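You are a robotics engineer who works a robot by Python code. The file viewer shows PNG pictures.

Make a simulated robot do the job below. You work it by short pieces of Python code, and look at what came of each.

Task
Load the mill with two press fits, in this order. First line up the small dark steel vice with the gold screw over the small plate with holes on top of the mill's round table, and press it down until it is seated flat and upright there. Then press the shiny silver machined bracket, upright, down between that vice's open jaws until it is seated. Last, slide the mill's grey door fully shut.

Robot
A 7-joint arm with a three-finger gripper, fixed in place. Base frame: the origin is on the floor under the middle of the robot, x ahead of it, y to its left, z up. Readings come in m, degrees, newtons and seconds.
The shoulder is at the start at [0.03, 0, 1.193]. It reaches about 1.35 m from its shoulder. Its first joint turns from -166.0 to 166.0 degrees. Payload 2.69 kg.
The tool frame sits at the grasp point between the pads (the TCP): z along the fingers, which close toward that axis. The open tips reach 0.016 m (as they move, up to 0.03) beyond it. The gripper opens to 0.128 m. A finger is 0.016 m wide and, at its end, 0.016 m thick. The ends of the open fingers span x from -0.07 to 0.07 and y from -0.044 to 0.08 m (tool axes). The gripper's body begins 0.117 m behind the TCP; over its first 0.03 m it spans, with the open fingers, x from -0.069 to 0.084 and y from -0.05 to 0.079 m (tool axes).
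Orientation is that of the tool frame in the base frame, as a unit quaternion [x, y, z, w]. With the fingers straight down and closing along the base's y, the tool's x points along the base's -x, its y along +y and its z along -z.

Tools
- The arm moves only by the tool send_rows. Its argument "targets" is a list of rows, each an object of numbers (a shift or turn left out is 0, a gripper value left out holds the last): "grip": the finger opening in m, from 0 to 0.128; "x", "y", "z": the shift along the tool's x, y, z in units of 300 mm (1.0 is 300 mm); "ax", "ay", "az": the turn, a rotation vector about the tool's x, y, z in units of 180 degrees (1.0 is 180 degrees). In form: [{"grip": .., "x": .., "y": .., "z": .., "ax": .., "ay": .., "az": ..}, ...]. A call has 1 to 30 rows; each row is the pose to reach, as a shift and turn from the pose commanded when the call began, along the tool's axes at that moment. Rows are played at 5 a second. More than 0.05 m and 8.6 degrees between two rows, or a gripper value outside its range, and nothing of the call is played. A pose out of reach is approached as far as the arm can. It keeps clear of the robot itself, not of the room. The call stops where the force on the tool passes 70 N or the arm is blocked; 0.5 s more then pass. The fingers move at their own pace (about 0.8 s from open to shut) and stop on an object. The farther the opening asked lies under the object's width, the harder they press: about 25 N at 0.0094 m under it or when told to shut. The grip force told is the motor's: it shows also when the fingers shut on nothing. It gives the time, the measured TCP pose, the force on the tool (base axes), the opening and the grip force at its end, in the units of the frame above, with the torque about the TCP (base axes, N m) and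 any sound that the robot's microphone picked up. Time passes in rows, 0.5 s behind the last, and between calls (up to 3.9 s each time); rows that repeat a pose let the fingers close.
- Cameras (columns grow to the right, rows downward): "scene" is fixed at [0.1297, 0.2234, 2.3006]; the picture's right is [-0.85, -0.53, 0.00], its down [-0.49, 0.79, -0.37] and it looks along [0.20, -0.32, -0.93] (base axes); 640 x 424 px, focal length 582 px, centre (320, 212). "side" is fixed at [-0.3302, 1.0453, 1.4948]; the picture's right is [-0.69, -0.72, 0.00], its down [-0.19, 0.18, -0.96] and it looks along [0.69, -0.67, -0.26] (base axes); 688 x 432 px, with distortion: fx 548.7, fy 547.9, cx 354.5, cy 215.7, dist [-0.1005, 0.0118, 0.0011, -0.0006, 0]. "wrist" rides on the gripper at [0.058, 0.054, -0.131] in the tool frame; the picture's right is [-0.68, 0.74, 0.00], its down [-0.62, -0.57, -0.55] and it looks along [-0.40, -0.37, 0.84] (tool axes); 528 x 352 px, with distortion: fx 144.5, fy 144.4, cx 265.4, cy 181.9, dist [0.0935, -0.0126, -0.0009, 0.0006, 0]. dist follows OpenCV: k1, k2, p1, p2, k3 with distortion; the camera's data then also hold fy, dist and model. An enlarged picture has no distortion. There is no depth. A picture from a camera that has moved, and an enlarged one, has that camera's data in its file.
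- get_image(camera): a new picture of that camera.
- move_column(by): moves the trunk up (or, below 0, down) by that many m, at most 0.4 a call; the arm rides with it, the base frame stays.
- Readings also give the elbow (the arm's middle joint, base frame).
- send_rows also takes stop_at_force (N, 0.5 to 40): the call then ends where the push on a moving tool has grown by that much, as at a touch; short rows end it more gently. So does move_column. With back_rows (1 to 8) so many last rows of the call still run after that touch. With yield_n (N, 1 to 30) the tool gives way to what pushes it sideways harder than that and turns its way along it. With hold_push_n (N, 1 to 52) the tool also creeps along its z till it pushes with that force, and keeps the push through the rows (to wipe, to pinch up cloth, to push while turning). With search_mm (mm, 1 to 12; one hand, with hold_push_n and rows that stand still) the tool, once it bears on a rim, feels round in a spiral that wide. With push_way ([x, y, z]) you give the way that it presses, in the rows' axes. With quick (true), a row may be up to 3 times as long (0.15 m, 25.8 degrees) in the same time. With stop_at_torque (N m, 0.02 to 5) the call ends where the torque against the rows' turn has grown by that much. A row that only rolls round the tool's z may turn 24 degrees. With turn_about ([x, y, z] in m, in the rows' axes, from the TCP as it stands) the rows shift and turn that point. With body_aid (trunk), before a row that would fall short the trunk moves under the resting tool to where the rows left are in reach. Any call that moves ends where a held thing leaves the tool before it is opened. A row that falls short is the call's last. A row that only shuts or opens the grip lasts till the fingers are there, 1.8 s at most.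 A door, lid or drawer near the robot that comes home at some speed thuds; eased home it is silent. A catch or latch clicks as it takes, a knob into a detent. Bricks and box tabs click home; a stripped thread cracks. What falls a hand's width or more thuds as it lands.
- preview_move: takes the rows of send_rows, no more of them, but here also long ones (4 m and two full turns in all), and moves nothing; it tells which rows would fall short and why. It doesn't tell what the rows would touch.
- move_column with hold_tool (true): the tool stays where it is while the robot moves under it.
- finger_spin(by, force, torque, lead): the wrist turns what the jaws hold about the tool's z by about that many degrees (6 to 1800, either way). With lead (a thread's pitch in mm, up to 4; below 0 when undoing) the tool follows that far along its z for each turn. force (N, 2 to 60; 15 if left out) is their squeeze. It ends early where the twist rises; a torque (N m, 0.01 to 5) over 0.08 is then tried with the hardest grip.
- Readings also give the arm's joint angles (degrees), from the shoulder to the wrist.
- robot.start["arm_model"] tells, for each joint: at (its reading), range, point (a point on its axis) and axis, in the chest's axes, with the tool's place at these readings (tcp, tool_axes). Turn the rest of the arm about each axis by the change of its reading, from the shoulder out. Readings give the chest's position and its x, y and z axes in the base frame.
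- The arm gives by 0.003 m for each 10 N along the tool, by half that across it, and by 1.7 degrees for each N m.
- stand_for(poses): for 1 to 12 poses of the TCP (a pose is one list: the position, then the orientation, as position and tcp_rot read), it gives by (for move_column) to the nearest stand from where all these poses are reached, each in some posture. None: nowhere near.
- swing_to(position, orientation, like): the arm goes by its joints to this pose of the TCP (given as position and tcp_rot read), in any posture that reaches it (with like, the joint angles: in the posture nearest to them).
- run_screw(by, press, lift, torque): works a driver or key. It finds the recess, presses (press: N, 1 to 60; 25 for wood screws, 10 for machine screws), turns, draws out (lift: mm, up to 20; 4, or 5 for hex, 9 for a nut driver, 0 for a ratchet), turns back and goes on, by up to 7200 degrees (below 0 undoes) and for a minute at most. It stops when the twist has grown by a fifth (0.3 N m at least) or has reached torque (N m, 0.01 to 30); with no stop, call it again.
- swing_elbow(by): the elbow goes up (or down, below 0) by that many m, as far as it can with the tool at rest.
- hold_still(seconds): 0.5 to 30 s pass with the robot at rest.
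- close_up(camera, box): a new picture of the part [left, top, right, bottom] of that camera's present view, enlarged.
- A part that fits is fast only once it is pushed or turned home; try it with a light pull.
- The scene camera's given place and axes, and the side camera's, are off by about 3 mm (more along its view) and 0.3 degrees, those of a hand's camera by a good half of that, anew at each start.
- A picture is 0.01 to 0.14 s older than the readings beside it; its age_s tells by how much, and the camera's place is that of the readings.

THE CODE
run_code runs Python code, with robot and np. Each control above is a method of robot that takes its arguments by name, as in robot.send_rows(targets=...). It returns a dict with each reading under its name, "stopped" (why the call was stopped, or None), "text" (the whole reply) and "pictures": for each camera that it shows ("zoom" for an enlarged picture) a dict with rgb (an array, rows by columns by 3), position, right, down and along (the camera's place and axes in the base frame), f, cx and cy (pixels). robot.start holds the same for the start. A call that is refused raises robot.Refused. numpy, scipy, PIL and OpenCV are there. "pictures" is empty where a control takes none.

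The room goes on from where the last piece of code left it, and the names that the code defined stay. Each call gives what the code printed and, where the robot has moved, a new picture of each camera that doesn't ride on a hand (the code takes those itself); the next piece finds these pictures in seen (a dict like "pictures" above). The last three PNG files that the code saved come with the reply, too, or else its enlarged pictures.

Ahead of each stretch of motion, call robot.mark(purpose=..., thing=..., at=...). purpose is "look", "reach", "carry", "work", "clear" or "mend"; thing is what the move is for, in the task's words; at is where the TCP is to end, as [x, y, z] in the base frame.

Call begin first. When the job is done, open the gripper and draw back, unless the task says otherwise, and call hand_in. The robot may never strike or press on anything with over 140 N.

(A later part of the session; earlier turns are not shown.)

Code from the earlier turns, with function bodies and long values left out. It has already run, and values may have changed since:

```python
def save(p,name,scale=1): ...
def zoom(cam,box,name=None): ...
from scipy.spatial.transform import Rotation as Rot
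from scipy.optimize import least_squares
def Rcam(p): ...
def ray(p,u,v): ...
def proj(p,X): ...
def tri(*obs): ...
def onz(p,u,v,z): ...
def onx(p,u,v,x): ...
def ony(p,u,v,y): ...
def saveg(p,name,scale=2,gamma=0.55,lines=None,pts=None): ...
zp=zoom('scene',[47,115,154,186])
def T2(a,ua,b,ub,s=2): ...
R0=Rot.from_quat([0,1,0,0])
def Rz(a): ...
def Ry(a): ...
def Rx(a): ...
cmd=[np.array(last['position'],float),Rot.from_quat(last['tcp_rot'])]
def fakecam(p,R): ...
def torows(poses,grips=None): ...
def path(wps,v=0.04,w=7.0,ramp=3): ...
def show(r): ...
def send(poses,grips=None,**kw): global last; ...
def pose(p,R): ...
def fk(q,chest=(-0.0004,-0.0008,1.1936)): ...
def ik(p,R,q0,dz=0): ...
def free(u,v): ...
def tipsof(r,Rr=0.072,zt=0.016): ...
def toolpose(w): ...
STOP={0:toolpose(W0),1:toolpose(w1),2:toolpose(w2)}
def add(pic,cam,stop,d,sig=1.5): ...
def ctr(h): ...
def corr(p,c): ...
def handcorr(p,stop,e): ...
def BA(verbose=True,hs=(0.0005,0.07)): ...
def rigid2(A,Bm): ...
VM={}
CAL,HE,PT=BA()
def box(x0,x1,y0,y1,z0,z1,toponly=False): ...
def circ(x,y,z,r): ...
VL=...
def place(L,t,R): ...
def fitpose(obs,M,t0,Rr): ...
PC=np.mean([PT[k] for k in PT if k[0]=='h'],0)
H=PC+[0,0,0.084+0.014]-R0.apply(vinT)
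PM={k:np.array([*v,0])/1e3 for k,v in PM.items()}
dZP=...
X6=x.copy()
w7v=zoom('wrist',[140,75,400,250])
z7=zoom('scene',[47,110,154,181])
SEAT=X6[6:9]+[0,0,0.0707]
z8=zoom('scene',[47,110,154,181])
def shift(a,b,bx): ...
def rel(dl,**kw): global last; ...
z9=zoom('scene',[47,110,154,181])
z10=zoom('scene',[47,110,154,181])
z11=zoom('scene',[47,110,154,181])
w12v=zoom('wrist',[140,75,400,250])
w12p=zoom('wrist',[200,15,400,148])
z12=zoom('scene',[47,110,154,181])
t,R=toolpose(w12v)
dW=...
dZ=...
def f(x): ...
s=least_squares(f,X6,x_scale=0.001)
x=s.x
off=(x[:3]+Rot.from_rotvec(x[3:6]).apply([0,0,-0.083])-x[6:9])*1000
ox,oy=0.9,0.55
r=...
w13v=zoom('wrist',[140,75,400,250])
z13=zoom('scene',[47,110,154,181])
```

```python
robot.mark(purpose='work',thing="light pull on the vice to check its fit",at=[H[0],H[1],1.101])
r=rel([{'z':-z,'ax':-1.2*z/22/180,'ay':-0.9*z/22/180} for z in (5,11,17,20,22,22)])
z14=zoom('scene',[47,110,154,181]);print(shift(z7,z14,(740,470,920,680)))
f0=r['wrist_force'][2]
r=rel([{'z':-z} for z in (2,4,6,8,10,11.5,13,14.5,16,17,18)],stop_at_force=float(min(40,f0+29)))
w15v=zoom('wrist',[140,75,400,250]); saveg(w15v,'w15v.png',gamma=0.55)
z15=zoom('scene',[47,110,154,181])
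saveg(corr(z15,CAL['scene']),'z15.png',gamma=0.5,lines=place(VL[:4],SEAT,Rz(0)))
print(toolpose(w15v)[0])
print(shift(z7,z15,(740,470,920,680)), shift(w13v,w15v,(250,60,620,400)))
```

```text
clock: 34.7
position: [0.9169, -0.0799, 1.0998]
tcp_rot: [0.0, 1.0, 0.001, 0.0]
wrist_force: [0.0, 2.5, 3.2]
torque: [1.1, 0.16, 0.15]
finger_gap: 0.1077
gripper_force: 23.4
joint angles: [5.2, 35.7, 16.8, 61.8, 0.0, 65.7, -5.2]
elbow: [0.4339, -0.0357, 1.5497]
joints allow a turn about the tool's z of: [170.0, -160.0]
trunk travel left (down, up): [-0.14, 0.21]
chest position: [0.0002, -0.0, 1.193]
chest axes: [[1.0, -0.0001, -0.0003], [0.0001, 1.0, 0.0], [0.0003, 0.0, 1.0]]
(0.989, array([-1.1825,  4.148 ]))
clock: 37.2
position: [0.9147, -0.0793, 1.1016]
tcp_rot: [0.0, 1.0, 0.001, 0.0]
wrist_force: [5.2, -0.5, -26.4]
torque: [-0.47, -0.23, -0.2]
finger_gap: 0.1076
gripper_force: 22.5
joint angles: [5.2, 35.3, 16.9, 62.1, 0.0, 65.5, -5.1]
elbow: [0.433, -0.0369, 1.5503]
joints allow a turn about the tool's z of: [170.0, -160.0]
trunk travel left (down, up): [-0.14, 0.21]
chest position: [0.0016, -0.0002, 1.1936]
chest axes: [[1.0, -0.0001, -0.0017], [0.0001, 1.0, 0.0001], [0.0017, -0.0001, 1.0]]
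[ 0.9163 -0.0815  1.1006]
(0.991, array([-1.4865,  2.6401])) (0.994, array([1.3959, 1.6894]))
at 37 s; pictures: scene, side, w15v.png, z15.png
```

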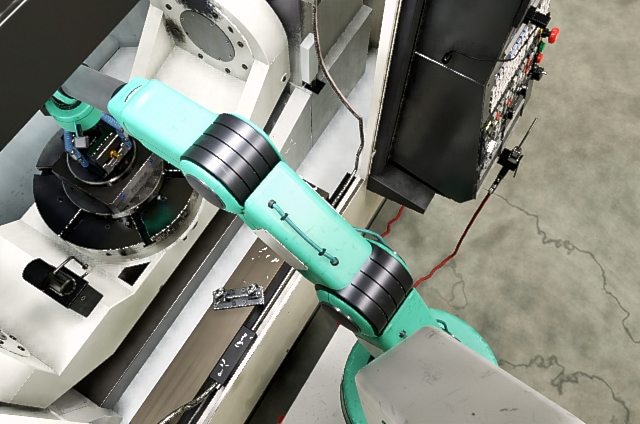

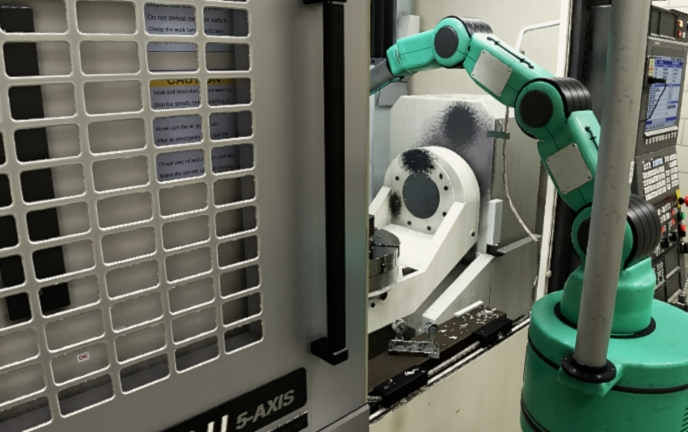

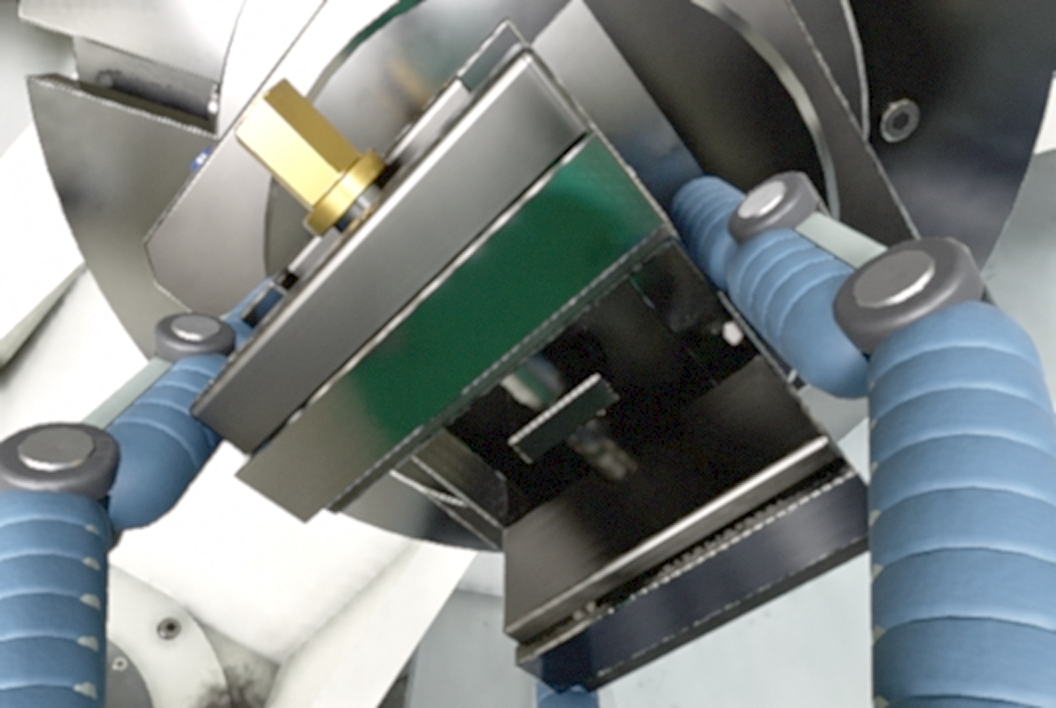

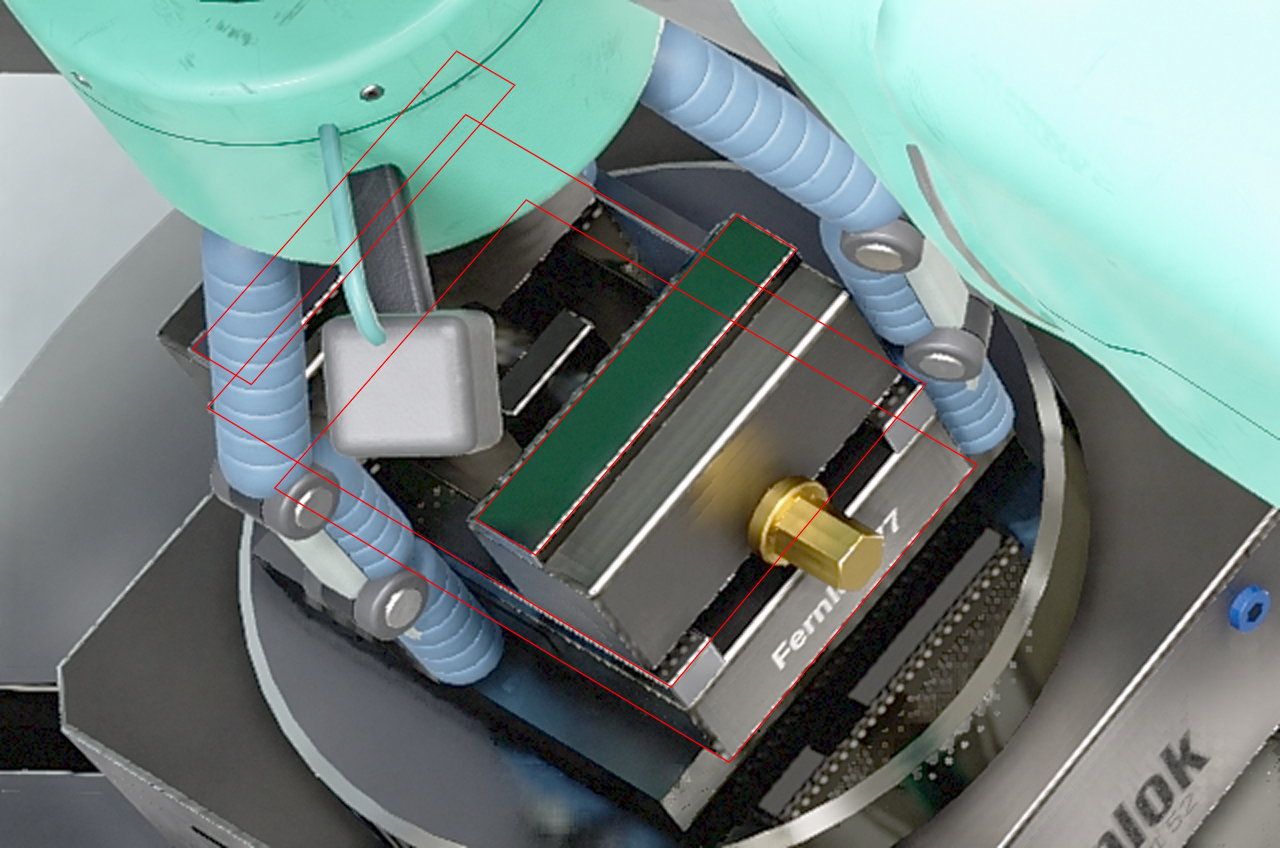

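```python
r=rel([{'z':-z,'x':-0.7} for z in (1,2,3,3,3,3)])
z16=zoom('scene',[47,110,154,181]);w16v=zoom('wrist',[140,75,400,250])
print(toolpose(w16v)[0])
print(shift(z7,z16,(740,470,920,680)), shift(w13v,w16v,(250,60,620,400)))
for zz in (z8,z9,z10,z11,z13,z14,z15,z16): print(shift(z7,zz,(740,470,920,680))[1],shift(z7,zz,(650,620,780,770))[1],shift(z7,zz,(700,200,800,300))[1])
saveg(corr(z16,CAL['scene']),'z16.png',gamma=0.5,lines=place(VL[:4],SEAT,Rz(0)))
```

```text
clock: 38.5
position: [0.9158, -0.0796, 1.1051]
tcp_rot: [0.0, 1.0, 0.001, 0.001]
wrist_force: [5.7, 0.3, -26.1]
mean force: [6.28, -0.2, -26.96]
torque: [-0.4, -0.22, 0.0]
finger_gap: 0.1076
gripper_force: 23.4
joint angles: [5.1, 35.2, 16.8, 62.1, 0.0, 65.7, -5.1]
elbow: [0.4296, -0.0361, 1.5498]
joints allow a turn about the tool's z of: [170.0, -160.0]
trunk travel left (down, up): [-0.14, 0.21]
chest position: [0.0016, -0.0001, 1.1936]
chest axes: [[1.0, -0.0001, -0.0016], [0.0001, 1.0, 0.0001], [0.0016, -0.0001, 1.0]]
[ 0.9161 -0.0796  1.1034]
(0.966, array([-8.5175, -4.1431])) (0.988, array([1.6388, 1.6891]))
[0.8551 0.2067] [0.5683 0.7699] [ 1.4394 -0.9405]
[0.7781 0.0087] [0.7416 0.5922] [ 0.6254 -0.6386]
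[0.6867 2.0002] [0.4753 2.5991] [0.5983 1.4273]
Traceback (most recent call last):
  File "code33", line 6, in <module>
    for zz in (z8,z9,z10,z11,z13,z14,z15,z16): print(shift(z7,zz,(740,470,920,680))[1],shift(z7,zz,(650,620,780,770))[1],shift(z7,zz,(700,200,800,300))[1])
                                                                                                                         ~~~~~^^^^^^^^^^^^^^^^^^^^^^^^^
  File "code25", line 12, in shift
    cc,Wm=cv2.findTransformECC(A[y0:y1,x0:x1],Bm,Wm,cv2.MOTION_TRANSLATION,(3,200,1e-6),None,5)
          ~~~~~~~~~~~~~~~~~~~~^^^^^^^^^^^^^^^^^^^^^^^^^^^^^^^^^^^^^^^^^^^^^^^^^^^^^^^^^^^^^^^^^
cv2.error: OpenCV(4.12.0) /io/opencv/modules/video/src/ecc.cpp:589: error: (-7:Iterations do not converge) The algorithm stopped before its convergence. The correlation is going to be minimized. Images may be uncorrelated or non-overlapped in function 'findTransformECC'
at 39 s; pictures: scene, side, 113_zoom.png, 114_zoom.png
```

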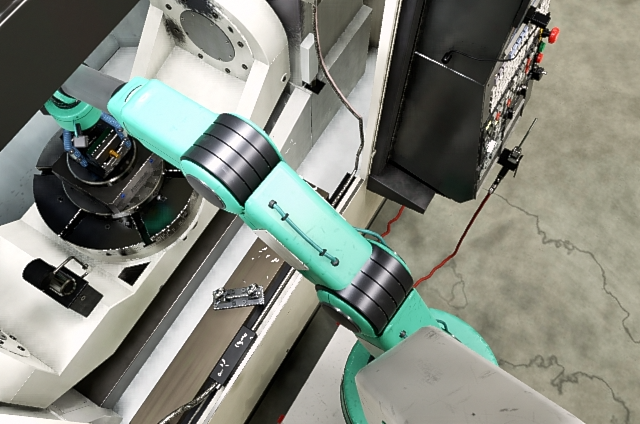

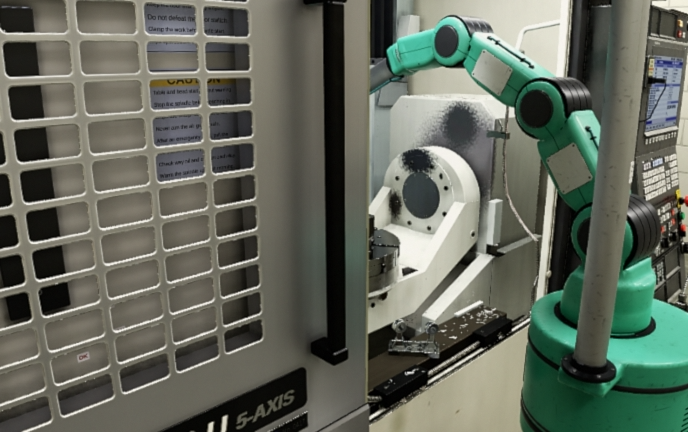

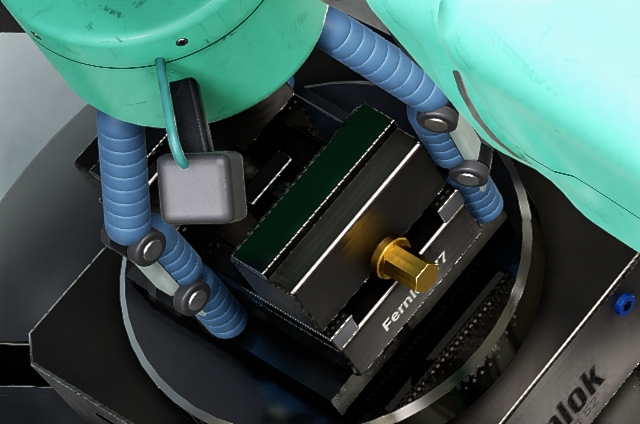

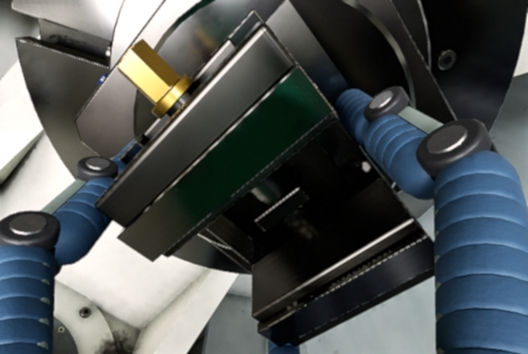

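```python
robot.mark(purpose='mend',thing="lift the vice clear to press it home again",at=[0.916,-0.0805,1.13])
r=rel([{'z':-z,'x':-0.5*min(1,z/6)} for z in (3,9,15,20,22)])
w17v=zoom('wrist',[140,75,400,265]); saveg(w17v,'w17v.png',gamma=0.55)
w17p=zoom('wrist',[200,15,400,148]); saveg(w17p,'w17p.png',gamma=0.55)
z17=zoom('scene',[47,110,154,181]); saveg(z17,'z17.png',gamma=0.5)
t,R=toolpose(w17v);print(t,(R*R0.inv()).as_rotvec(degrees=True))
```

```text
clock: 39.8
position: [0.9156, -0.0793, 1.131]
tcp_rot: [0.0, 1.0, 0.001, 0.0]
wrist_force: [-0.3, -0.3, -24.7]
torque: [-0.38, -0.06, -0.01]
finger_gap: 0.1076
gripper_force: 22.8
joint angles: [5.2, 34.7, 15.8, 61.4, 0.0, 68.0, -5.2]
elbow: [0.4257, -0.0377, 1.5614]
joints allow a turn about the tool's z of: [170.0, -160.0]
trunk travel left (down, up): [-0.14, 0.21]
chest position: [0.0012, -0.0001, 1.1937]
chest axes: [[1.0, -0.0001, -0.0013], [0.0001, 1.0, 0.0001], [0.0013, -0.0001, 1.0]]
[ 0.9156 -0.0796  1.1316] [-0.0288 -0.0676  0.1301]
at 40 s; pictures: scene, side, w17v.png, w17p.png, z17.png
```

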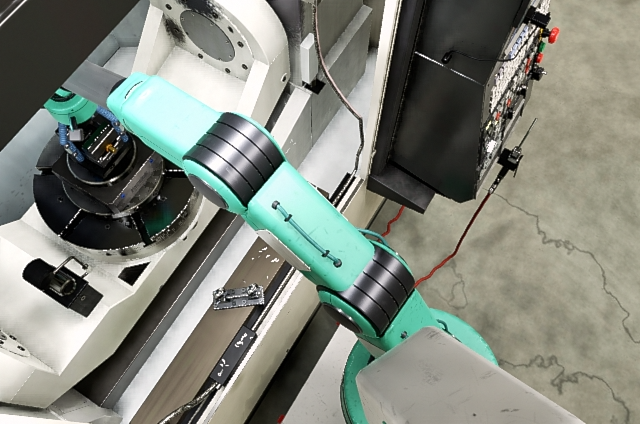

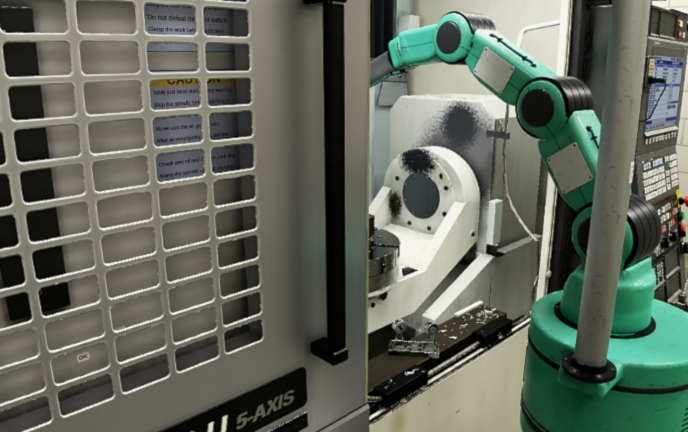

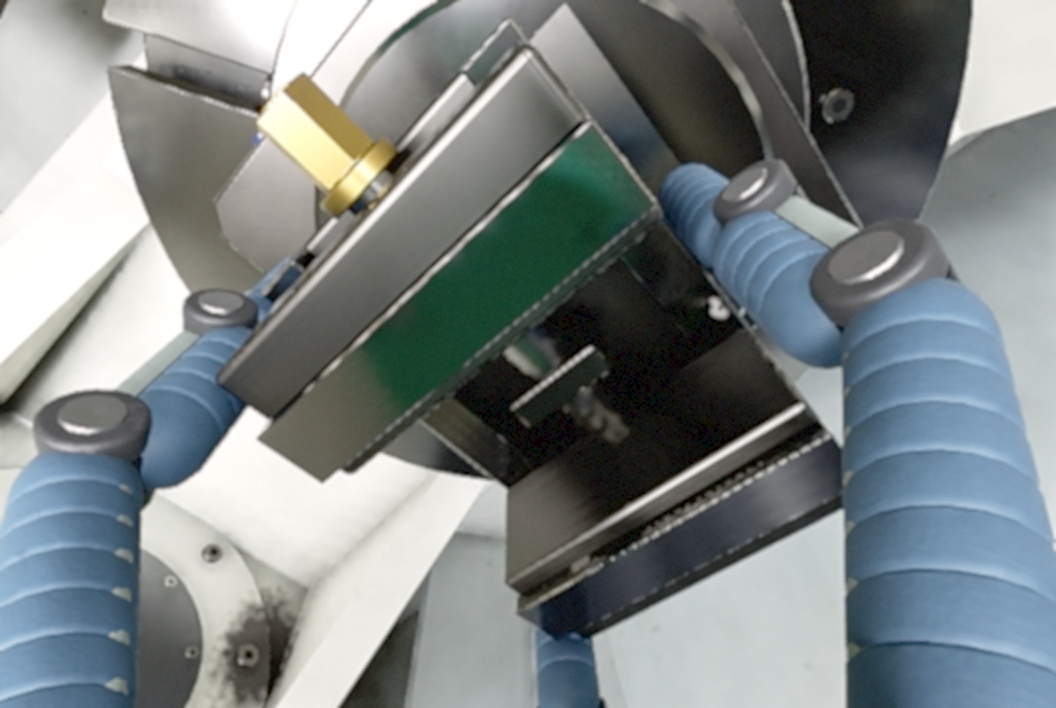

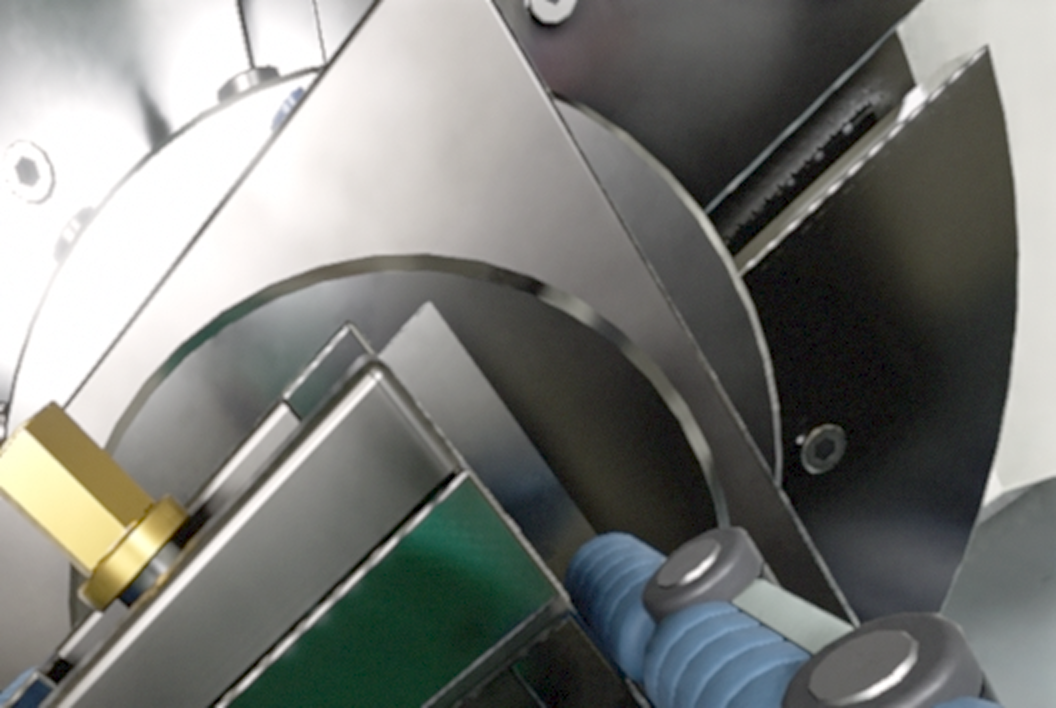

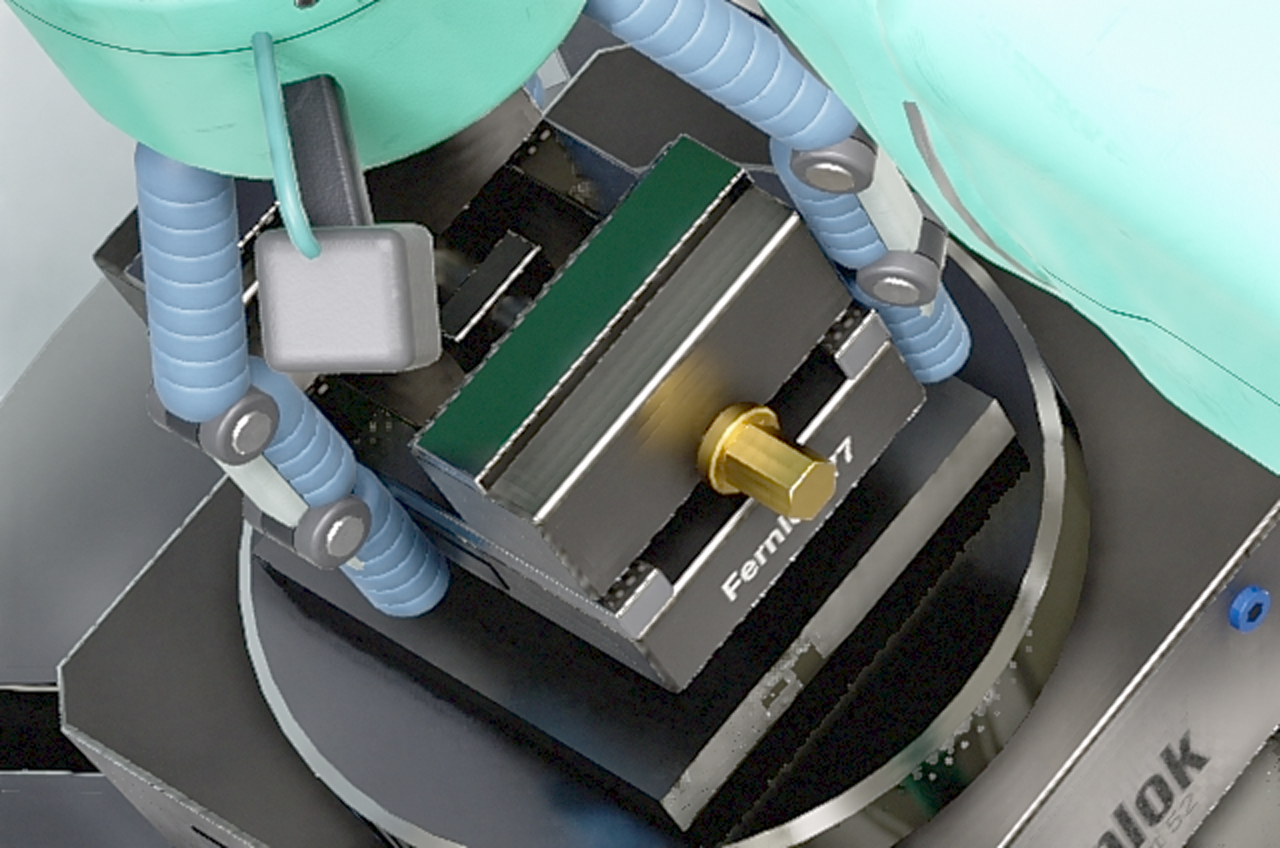

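```python
STOP[17]=toolpose(w17v)
dW={'farjaw pad -x+y':(828,435),'farjaw pad -x-y':(518,612),'nearjaw pad +x+y':(657,207),'nearjaw pad -x+y':(590,121),'nearjaw pad +x-y':(322,483),'nearjaw pad -x-y':(257,438)}
dZ={'nearjaw pad +x+y':(416,448),'nearjaw pad -x+y':(477,484),'nearjaw pad +x-y':(683,134),'nearjaw pad -x-y':(744,170),'base bot -x+y':(679,694),'nearjaw -x+y':(536,525),'farjaw +x+y':(94,258)}
def f(x):
    Rv=Rot.from_rotvec(x[3:6]);Rp=Rz(np.degrees(x[9]));e=x[10:16]
    cw=lambda p:handcorr(corr(p,CAL['wrist']),17,e);cs=lambda p:corr(p,CAL['scene'])
    def rs(p,d,M,t,R): return (proj(p,R.apply([M[k] for k in d])+t)*2-np.array(list(d.values()))).ravel()
    return np.r_[rs(cw(w17v),dW,VM,x[:3],Rv)/2,rs(cs(z17),dZ,VM,x[:3],Rv)/1.5,rs(cs(zp),dZP,PM,x[6:9],Rp)/1.5,rs(cw(w17p),{'p-x+y':(429,300)},PM,x[6:9],Rp),e[:3]/0.001,np.degrees(e[3:])/0.1,(x[8]-PC[2])/0.001]
s=least_squares(f,X6,x_scale=0.001);x=s.x
print('vice',x[:3],np.degrees(x[3:6]),'plate',x[6:9]);off=(x[:3]+Rot.from_rotvec(x[3:6]).apply([0,0,-0.083])-x[6:9])*1000;print(off)
if np.abs(off[:2]).max()<2:
    robot.mark(purpose='work',thing="set the vice into the plate with holes",at=[0.916,-0.0805,1.10])
    ox,oy=off[0],-off[1];az=np.degrees(x[5]-x[9])/180
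    r=rel([{'z':z,'x':ox,'y':oy,'az':az} for z in (3,8,13,18,22,26,30,34,38,41,43,44)],stop_at_force=32)
    z18=zoom('scene',[47,110,154,181])
    saveg(corr(z18,CAL['scene']),'z18.png',gamma=0.5,lines=place(VL[:4],SEAT,Rz(0)))
    print(shift(z7,z18,(740,470,920,680)))
```

```text
vice [ 0.9135 -0.0646  1.1783] [-0.4166  0.041  -0.1384] plate [ 0.9145 -0.0652  1.0773]
[-1.0954  0.012  17.9966]
clock: 42.4
position: [0.9166, -0.0784, 1.0999]
tcp_rot: [-0.001, 1.0, 0.001, 0.0]
wrist_force: [0.5, -4.1, -0.4]
torque: [-0.11, 0.58, -0.03]
finger_gap: 0.1078
gripper_force: 23.0
joint angles: [5.2, 35.9, 16.7, 61.5, 0.1, 65.9, -5.4]
elbow: [0.4346, -0.0392, 1.5472]
joints allow a turn about the tool's z of: [170.0, -160.0]
trunk travel left (down, up): [-0.14, 0.21]
chest position: [-0.0009, 0.0001, 1.1929]
chest axes: [[1.0, -0.0001, 0.0], [0.0001, 1.0, 0.0], [0.0, 0.0, 1.0]]
(0.989, array([-4.4387,  1.2374]))
at 42 s; pictures: scene, side, z18.png
```

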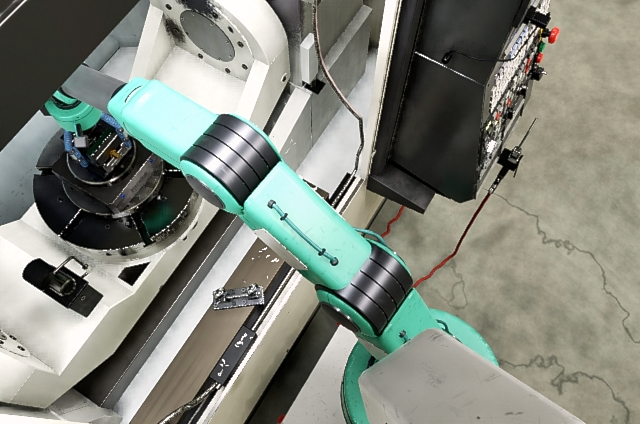

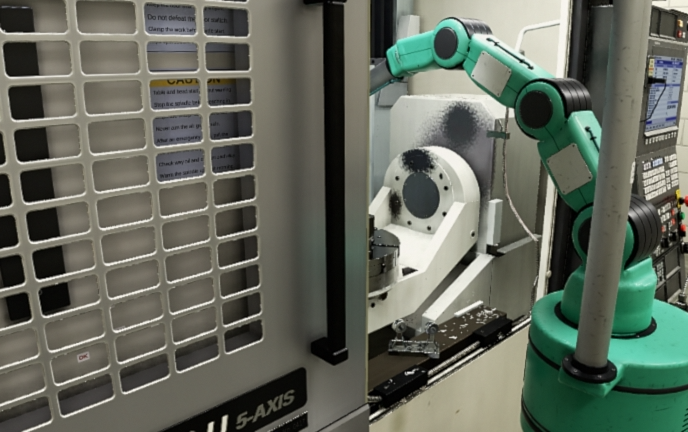

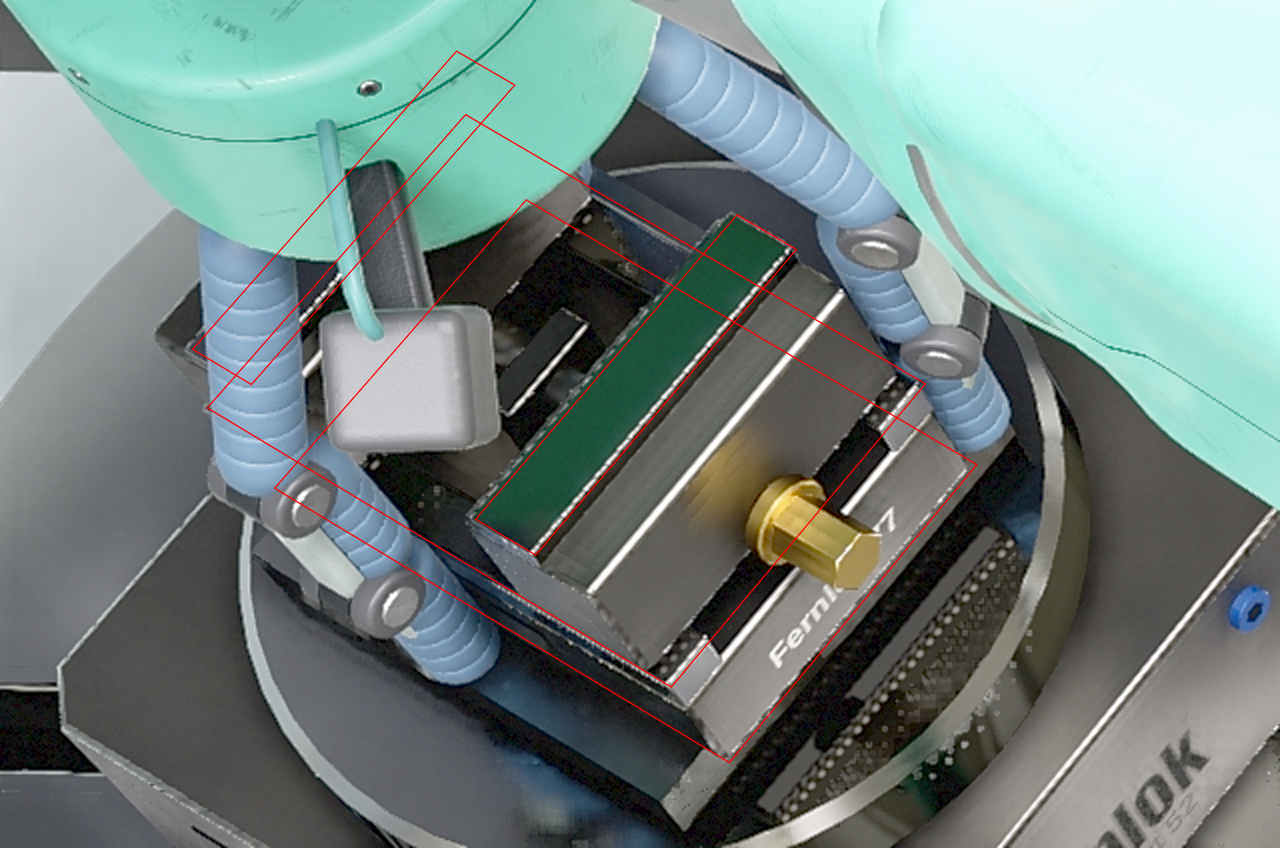

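```python
robot.mark(purpose='reach',thing="top of the vice's jaws, to press it home",at=[0.905,-0.065,1.19])
r=rel([{'z':-z,'grip':0.128} for z in (2,4,5)])
def sync():
    w=robot.get_image(camera='wrist')['pictures']['wrist'];t,R=toolpose(w);return t,R,w
t,R,_=sync();print(t,(R*R0.inv()).as_rotvec(degrees=True))
# commanded pose, from the last free-air reading and the rows sent since
cmd[0]=STOP[17][0]+np.array([-ox,oy,-44+5])/1000; cmd[1]=Rz(0.13+0.1)*R0; print(cmd[0])
if r['finger_gap']>0.12:
    TP=np.array([SEAT[0]+0.0005-0.0102,SEAT[1]+0.0005,SEAT[2]+0.030+0.012]);RP=Rz(30)*R0
    a=cmd[0]
    ps=path([((a[0],a[1],1.178),R0),((a[0]-0.005,a[1]+0.007,1.198),Rz(14)*R0),(TP,RP)],v=0.025,w=7,ramp=2)
    gr=[None if (p[2]<1.185 and i<len(ps)-3) else 0.066 for i,(p,_) in enumerate(ps)]
    for (p,Rr),g in zip(ps,gr):print(p,(Rr*R0.inv()).as_rotvec(degrees=True)[2].round(1),g)
```

```text
clock: 44.0
position: [0.9172, -0.0792, 1.0939]
tcp_rot: [-0.001, 1.0, 0.001, -0.001]
wrist_force: [-3.2, 0.5, 2.0]
torque: [0.16, 0.05, -0.06]
finger_gap: 0.1279
gripper_force: 0.1
joint angles: [5.1, 36.2, 16.9, 61.5, 0.2, 65.4, -5.3]
elbow: [0.4405, -0.0385, 1.5466]
joints allow a turn about the tool's z of: [170.0, -160.0]
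trunk travel left (down, up): [-0.14, 0.21]
chest position: [-0.0011, 0.0001, 1.1928]
chest axes: [[1.0, -0.0001, 0.0002], [0.0001, 1.0, -0.0001], [-0.0002, 0.0001, 1.0]]
[ 0.9177 -0.0802  1.0931] [0.1656 0.1446 0.2472]
[ 0.9167 -0.0797  1.0926]
[ 0.9167 -0.0797  1.1006] 0.2 None
[ 0.9167 -0.0797  1.1201] 0.2 None
[ 0.9167 -0.0797  1.143 ] 0.1 None
[ 0.9167 -0.0797  1.1659] 0.0 None
[ 0.9163 -0.0791  1.1841] 3.0 None
[ 0.9137 -0.0754  1.195 ] 9.5 0.066
[ 0.911  -0.0717  1.198 ] 15.9 0.066
[ 0.9085 -0.0686  1.1967] 22.3 0.066
[ 0.9063 -0.066   1.1923] 27.8 0.066
[ 0.9054 -0.0649  1.1892] 30.0 0.066
at 44 s; pictures: scene, side
```

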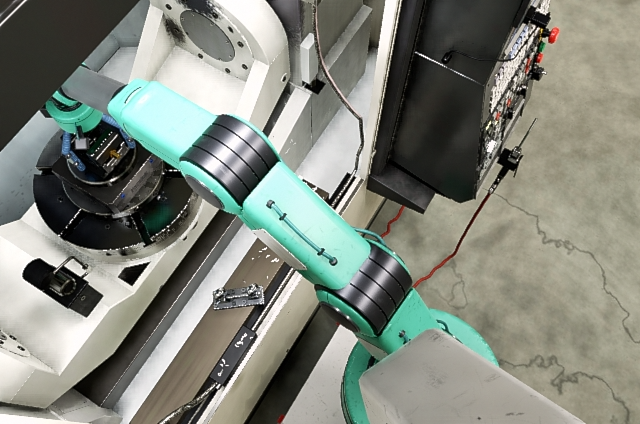

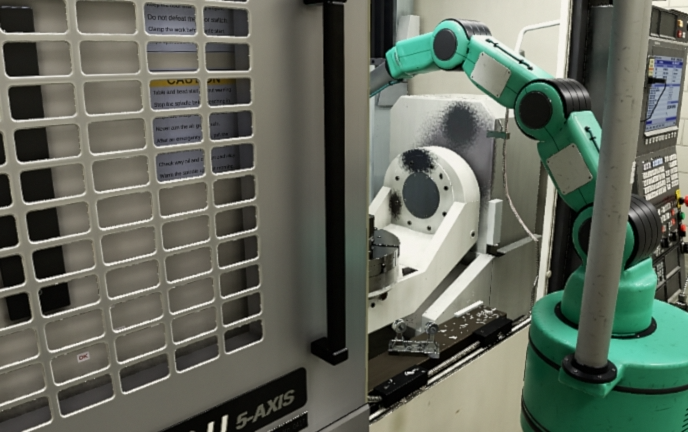

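```python
r=send(ps,gr)
z19=zoom('scene',[30,95,150,175])
saveg(corr(z19,CAL['scene']),'z19.png',gamma=0.5,lines=place(VL[:4],SEAT,Rz(0)))
z19b=zoom('scene',[47,110,154,181]);print(shift(z7,z19b,(740,470,920,680)))
w19v=zoom('wrist',[160,80,380,227]); saveg(corr(w19v,CAL['wrist']),'w19v.png',gamma=0.55,lines=place(VL[:3],SEAT,Rz(0)))
print(toolpose(w19v)[0],TP)
```

```text
{'stopped': None, 'clock': 46.4, 'position': [0.9064, -0.0646, 1.1893], 'tcp_rot': [-0.256, 0.967, -0.001, 0.0], 'wrist_force': [0.0, 0.5, 0.8], 'torque': [0.02, -0.02, 0.02], 'finger_gap': 0.0662, 'gripper_force': 0.1, 'joint angles': [4.2, 32.6, 14.2, 61.0, -0.1, 72.1, -33.9], 'elbow': [0.4089, -0.0261, 1.5813], 'chest position': [-0.0008, 0.0001, 1.1928]}
{"joints allow a turn about the tool's z of": [200.0, -130.0]}
(0.99, array([-4.2862,  1.8045]))
[ 0.9069 -0.0649  1.1883] [ 0.9054 -0.0649  1.1892]
at 46 s; pictures: scene, side, z19.png, w19v.png
```

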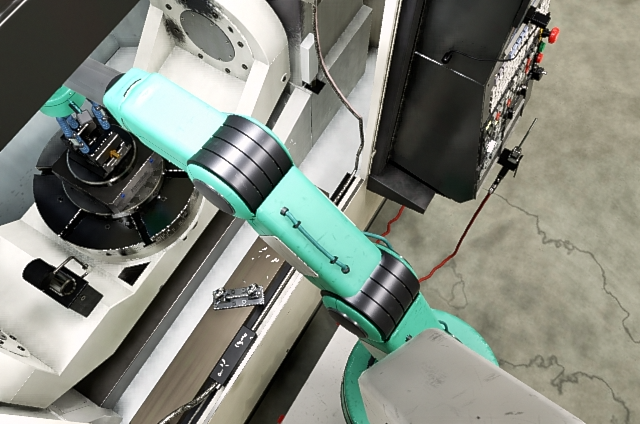

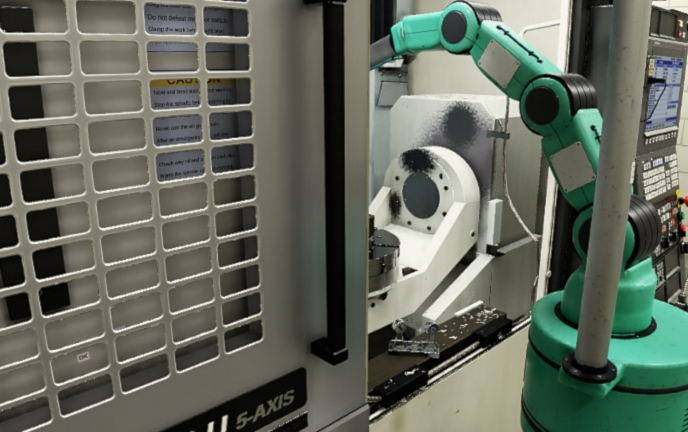

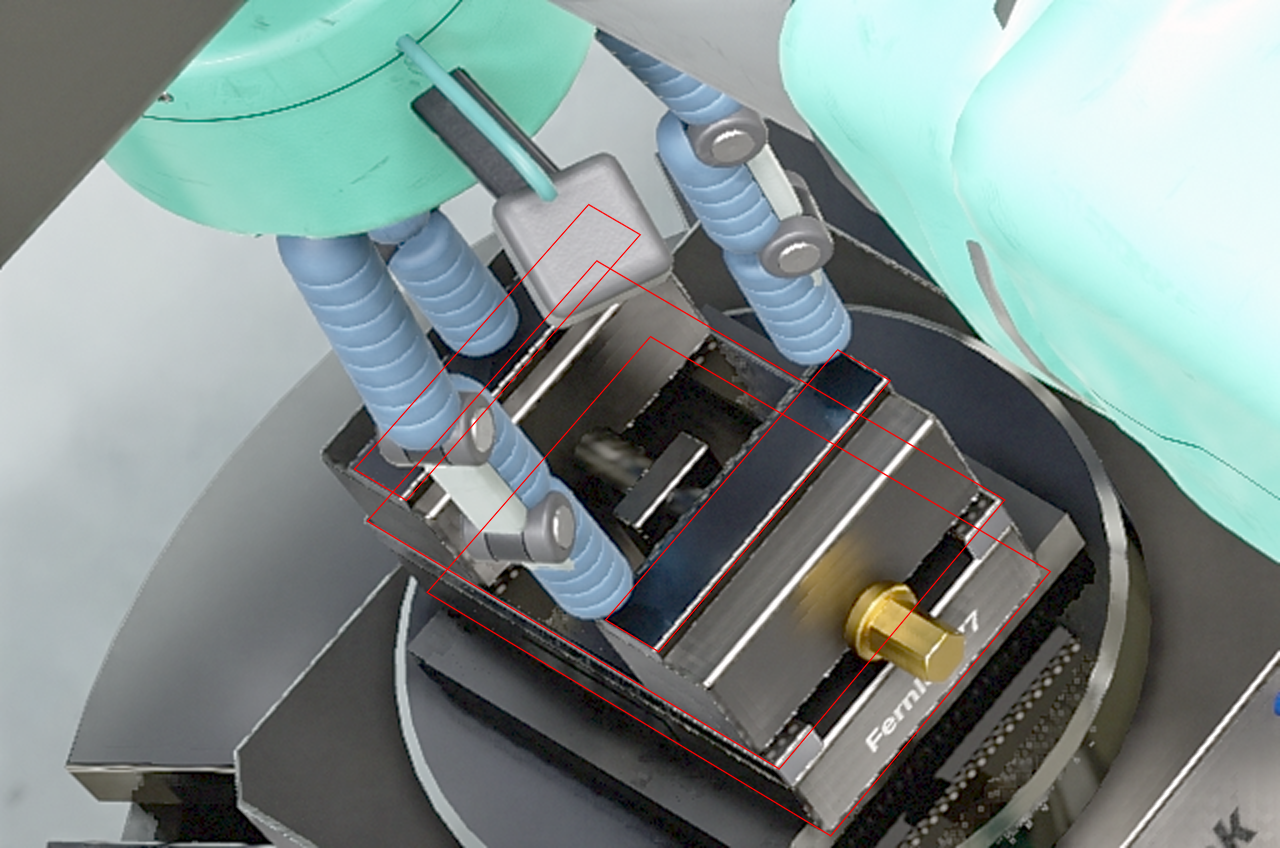

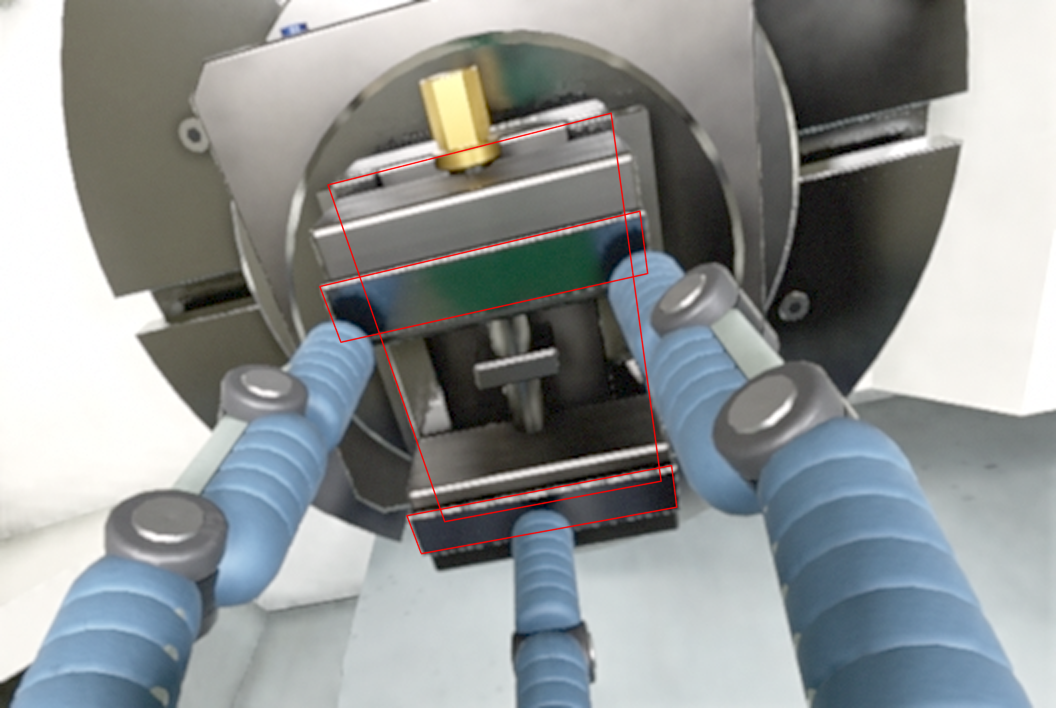

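```python
robot.mark(purpose='work',thing="press the vice home on the plate",at=[0.905,-0.065,1.177])
a=cmd[0]+[-0.001,0,0]
r=send([(a-[0,0,d/1000],RP) for d in (4,8,11,14,17,20,23,26,28,29,29,29)])
f1=r['wrist_force'][2];k=f1/max(1,(r['position'][2]-cmd[0][2])*1000+0.9);print('k',k)
if not r['stopped'] and 15<f1<52:
    more=min(16,(58-f1)/k);a=cmd[0].copy()
    r=send([(a-[0,0,more*s/1000],RP) for s in (.25,.5,.75,.9,1,1,1,1)])
z20=zoom('scene',[47,110,154,181]);print(shift(z7,z20,(740,470,920,680)))
saveg(corr(z20,CAL['scene']),'z20.png',gamma=0.5,lines=place(VL[:4],SEAT,Rz(0)));print(r['text'])
```

```text
{'stopped': None, 'clock': 48.8, 'position': [0.9052, -0.065, 1.1785], 'tcp_rot': [-0.256, 0.967, -0.001, 0.001], 'wrist_force': [-3.1, 0.4, 32.6], 'torque': [0.06, 0.37, 0.02], 'finger_gap': 0.0672, 'gripper_force': 2.9, 'joint angles': [4.2, 32.7, 14.7, 61.3, 0.0, 71.3, -33.9], 'elbow': [0.4115, -0.0293, 1.5777], 'chest position': [-0.002, -0.0004, 1.1931]}
{'mean force': [-3.26, 0.3, 32.41], "joints allow a turn about the tool's z of": [200.0, -130.0]}
k 1.6969072532622589
{'stopped': None, 'clock': 50.5, 'position': [0.9052, -0.065, 1.1782], 'tcp_rot': [-0.256, 0.967, -0.001, 0.001], 'wrist_force': [-8.5, -1.6, 58.4], 'torque': [0.09, 0.77, -0.04], 'finger_gap': 0.0687, 'gripper_force': 6.9, 'joint angles': [4.2, 33.0, 14.6, 61.1, 0.0, 71.3, -33.9], 'elbow': [0.4119, -0.028, 1.5755], 'chest position': [-0.003, 0.0005, 1.1929]}
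{'mean force': [-8.51, -1.4, 56.67], "joints allow a turn about the tool's z of": [200.0, -130.0]}
(0.99, array([-4.3381,  1.8019]))
clock: 50.5
position: [0.9052, -0.065, 1.1782]
tcp_rot: [-0.256, 0.967, -0.001, 0.001]
wrist_force: [-8.5, -1.6, 58.4]
mean force: [-8.51, -1.4, 56.67]
torque: [0.09, 0.77, -0.04]
finger_gap: 0.0687
gripper_force: 6.9
joint angles: [4.2, 33.0, 14.6, 61.1, 0.0, 71.3, -33.9]
elbow: [0.4119, -0.028, 1.5755]
joints allow a turn about the tool's z of: [200.0, -130.0]
trunk travel left (down, up): [-0.14, 0.21]
chest position: [-0.003, 0.0005, 1.1929]
chest axes: [[1.0, -0.0001, 0.0027], [0.0001, 1.0, -0.0001], [-0.0027, 0.0001, 1.0]]
at 51 s; pictures: scene, side, z20.png
```

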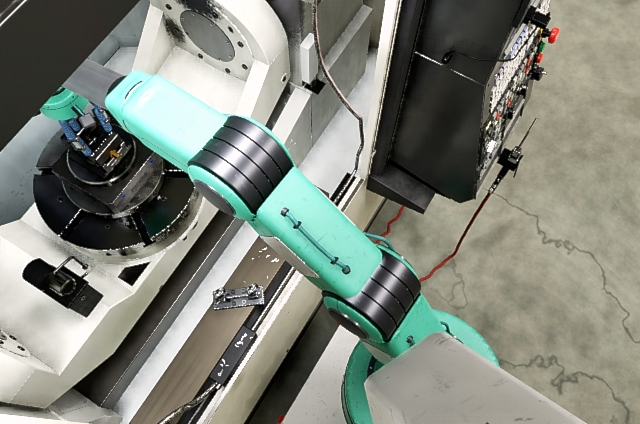

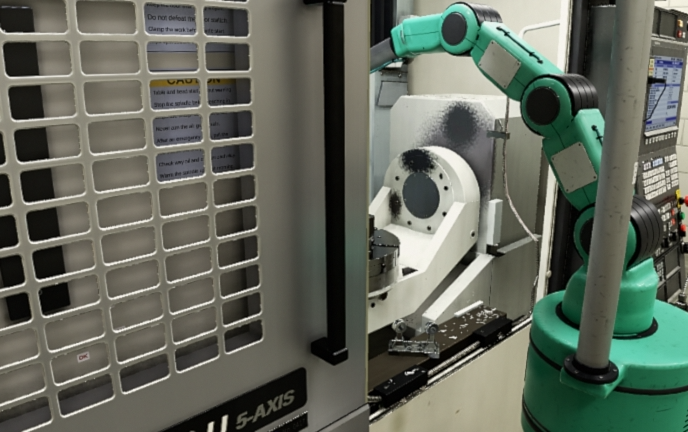

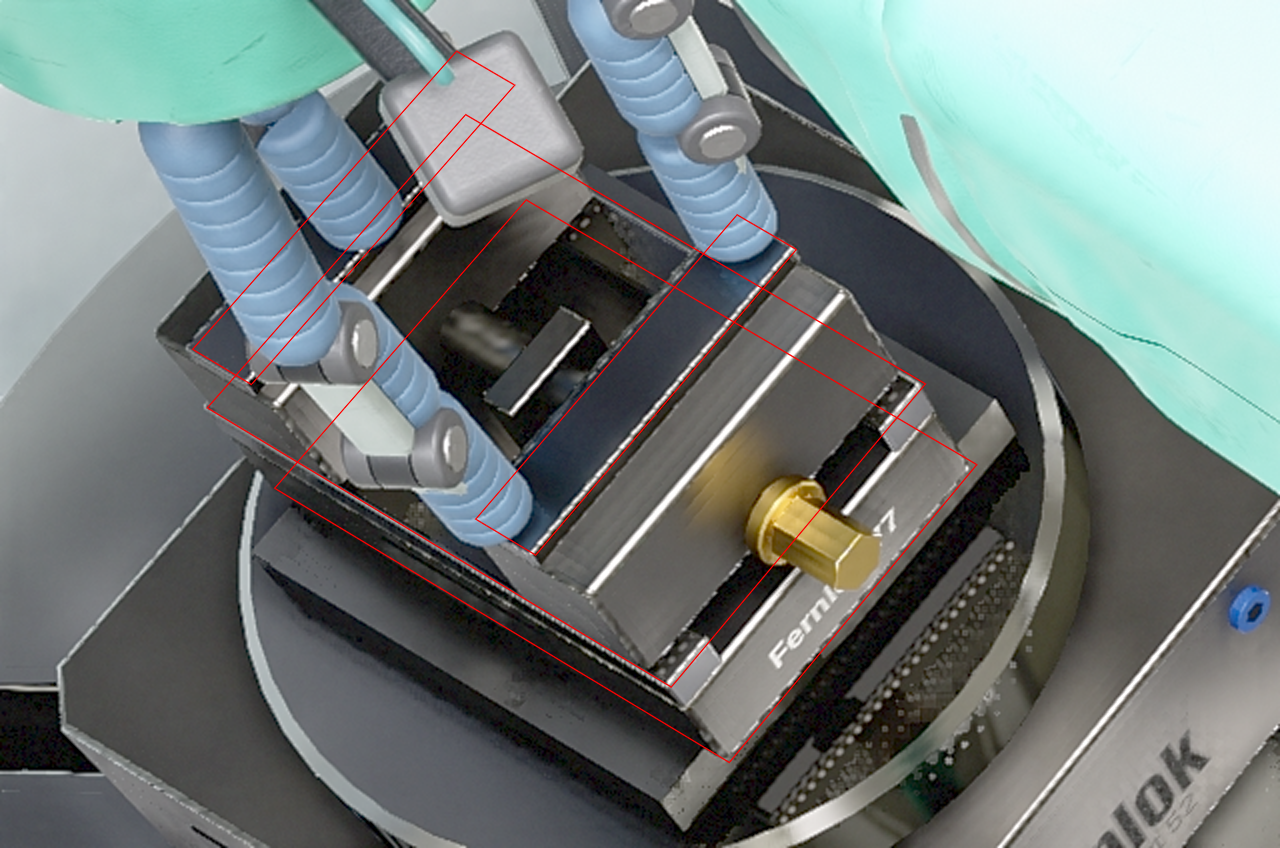

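```python
VC=SEAT+[0.0004,0.0007,0]
GV=np.array([VC[0]-0.0003,VC[1]-0.0154,1.109])
robot.mark(purpose='work',thing="light pull on the vice to check its fit",at=GV.tolist())
a=cmd[0].copy()
ps=path([((a[0],a[1],1.187),RP),((a[0]+0.004,a[1]-0.007,1.192),Rz(14)*R0),((GV[0],GV[1],1.178),R0),(GV,R0)],v=0.02,w=7,ramp=2)
k0=[i for i,(p,_) in enumerate(ps) if p[2]>1.184][0]
gr=[0.128 if i>=k0 else None for i in range(len(ps))]
for (p,Rr),g in zip(ps,gr):print(p,(Rr*R0.inv()).as_rotvec(degrees=True)[2].round(1),g)
r=send(ps,gr)
if not r['stopped'] and abs(r['wrist_force'][2])<3:
    r=send([(GV+[0,0,0.001],R0)]*4,[0.116,0.104,0.085,0.085])
    z21=zoom('scene',[47,110,154,181]);print(shift(z7,z21,(740,470,920,680)))
    w21v=zoom('wrist',[140,75,400,250]); saveg(w21v,'w21v.png',gamma=0.55)
```

```text
[ 0.9044 -0.0649  1.1518] 30.0 None
[ 0.9044 -0.0649  1.1679] 30.0 None
[ 0.9044 -0.0649  1.1868] 30.0 0.128
[ 0.9053 -0.0667  1.1901] 23.4 0.128
[ 0.9074 -0.0703  1.1918] 16.8 0.128
[ 0.9103 -0.0744  1.1906] 10.2 0.128
[ 0.9143 -0.0791  1.1832] 3.6 0.128
[ 0.9152 -0.0801  1.1694] 0.0 0.128
[ 0.9152 -0.0801  1.1505] 0.0 0.128
[ 0.9152 -0.0801  1.1317] 0.0 0.128
[ 0.9152 -0.0801  1.1156] 0.0 0.128
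[ 0.9152 -0.0801  1.109 ] 0.0 0.128
{'stopped': None, 'clock': 53.4, 'position': [0.9163, -0.0805, 1.1079], 'tcp_rot': [0.002, 1.0, 0.0, 0.001], 'wrist_force': [0.1, 0.4, 0.0], 'torque': [0.02, -0.03, 0.01], 'finger_gap': 0.1279, 'gripper_force': 0.1, 'joint angles': [5.2, 35.4, 16.8, 61.4, 0.0, 66.4, -4.9], 'elbow': [0.4327, -0.0368, 1.5531], 'chest position': [0.0007, -0.0008, 1.192]}
{"joints allow a turn about the tool's z of": [170.0, -160.0]}
{'stopped': None, 'clock': 54.4, 'position': [0.9157, -0.08, 1.1113], 'tcp_rot': [0.001, 1.0, 0.0, 0.001], 'wrist_force': [-1.2, -1.4, 2.4], 'torque': [0.1, 0.87, -0.17], 'finger_gap': 0.108, 'gripper_force': 24.7, 'joint angles': [5.2, 35.3, 16.8, 61.4, 0.0, 66.5, -5.1], 'elbow': [0.4328, -0.035, 1.5526], 'chest position': [0.0007, -0.0008, 1.192]}
{'mean force': [-1.68, -0.71, 1.21], "joints allow a turn about the tool's z of": [170.0, -160.0]}
(0.99, array([-5.0021,  2.7227]))
at 54 s; pictures: scene, side, w21v.png
```

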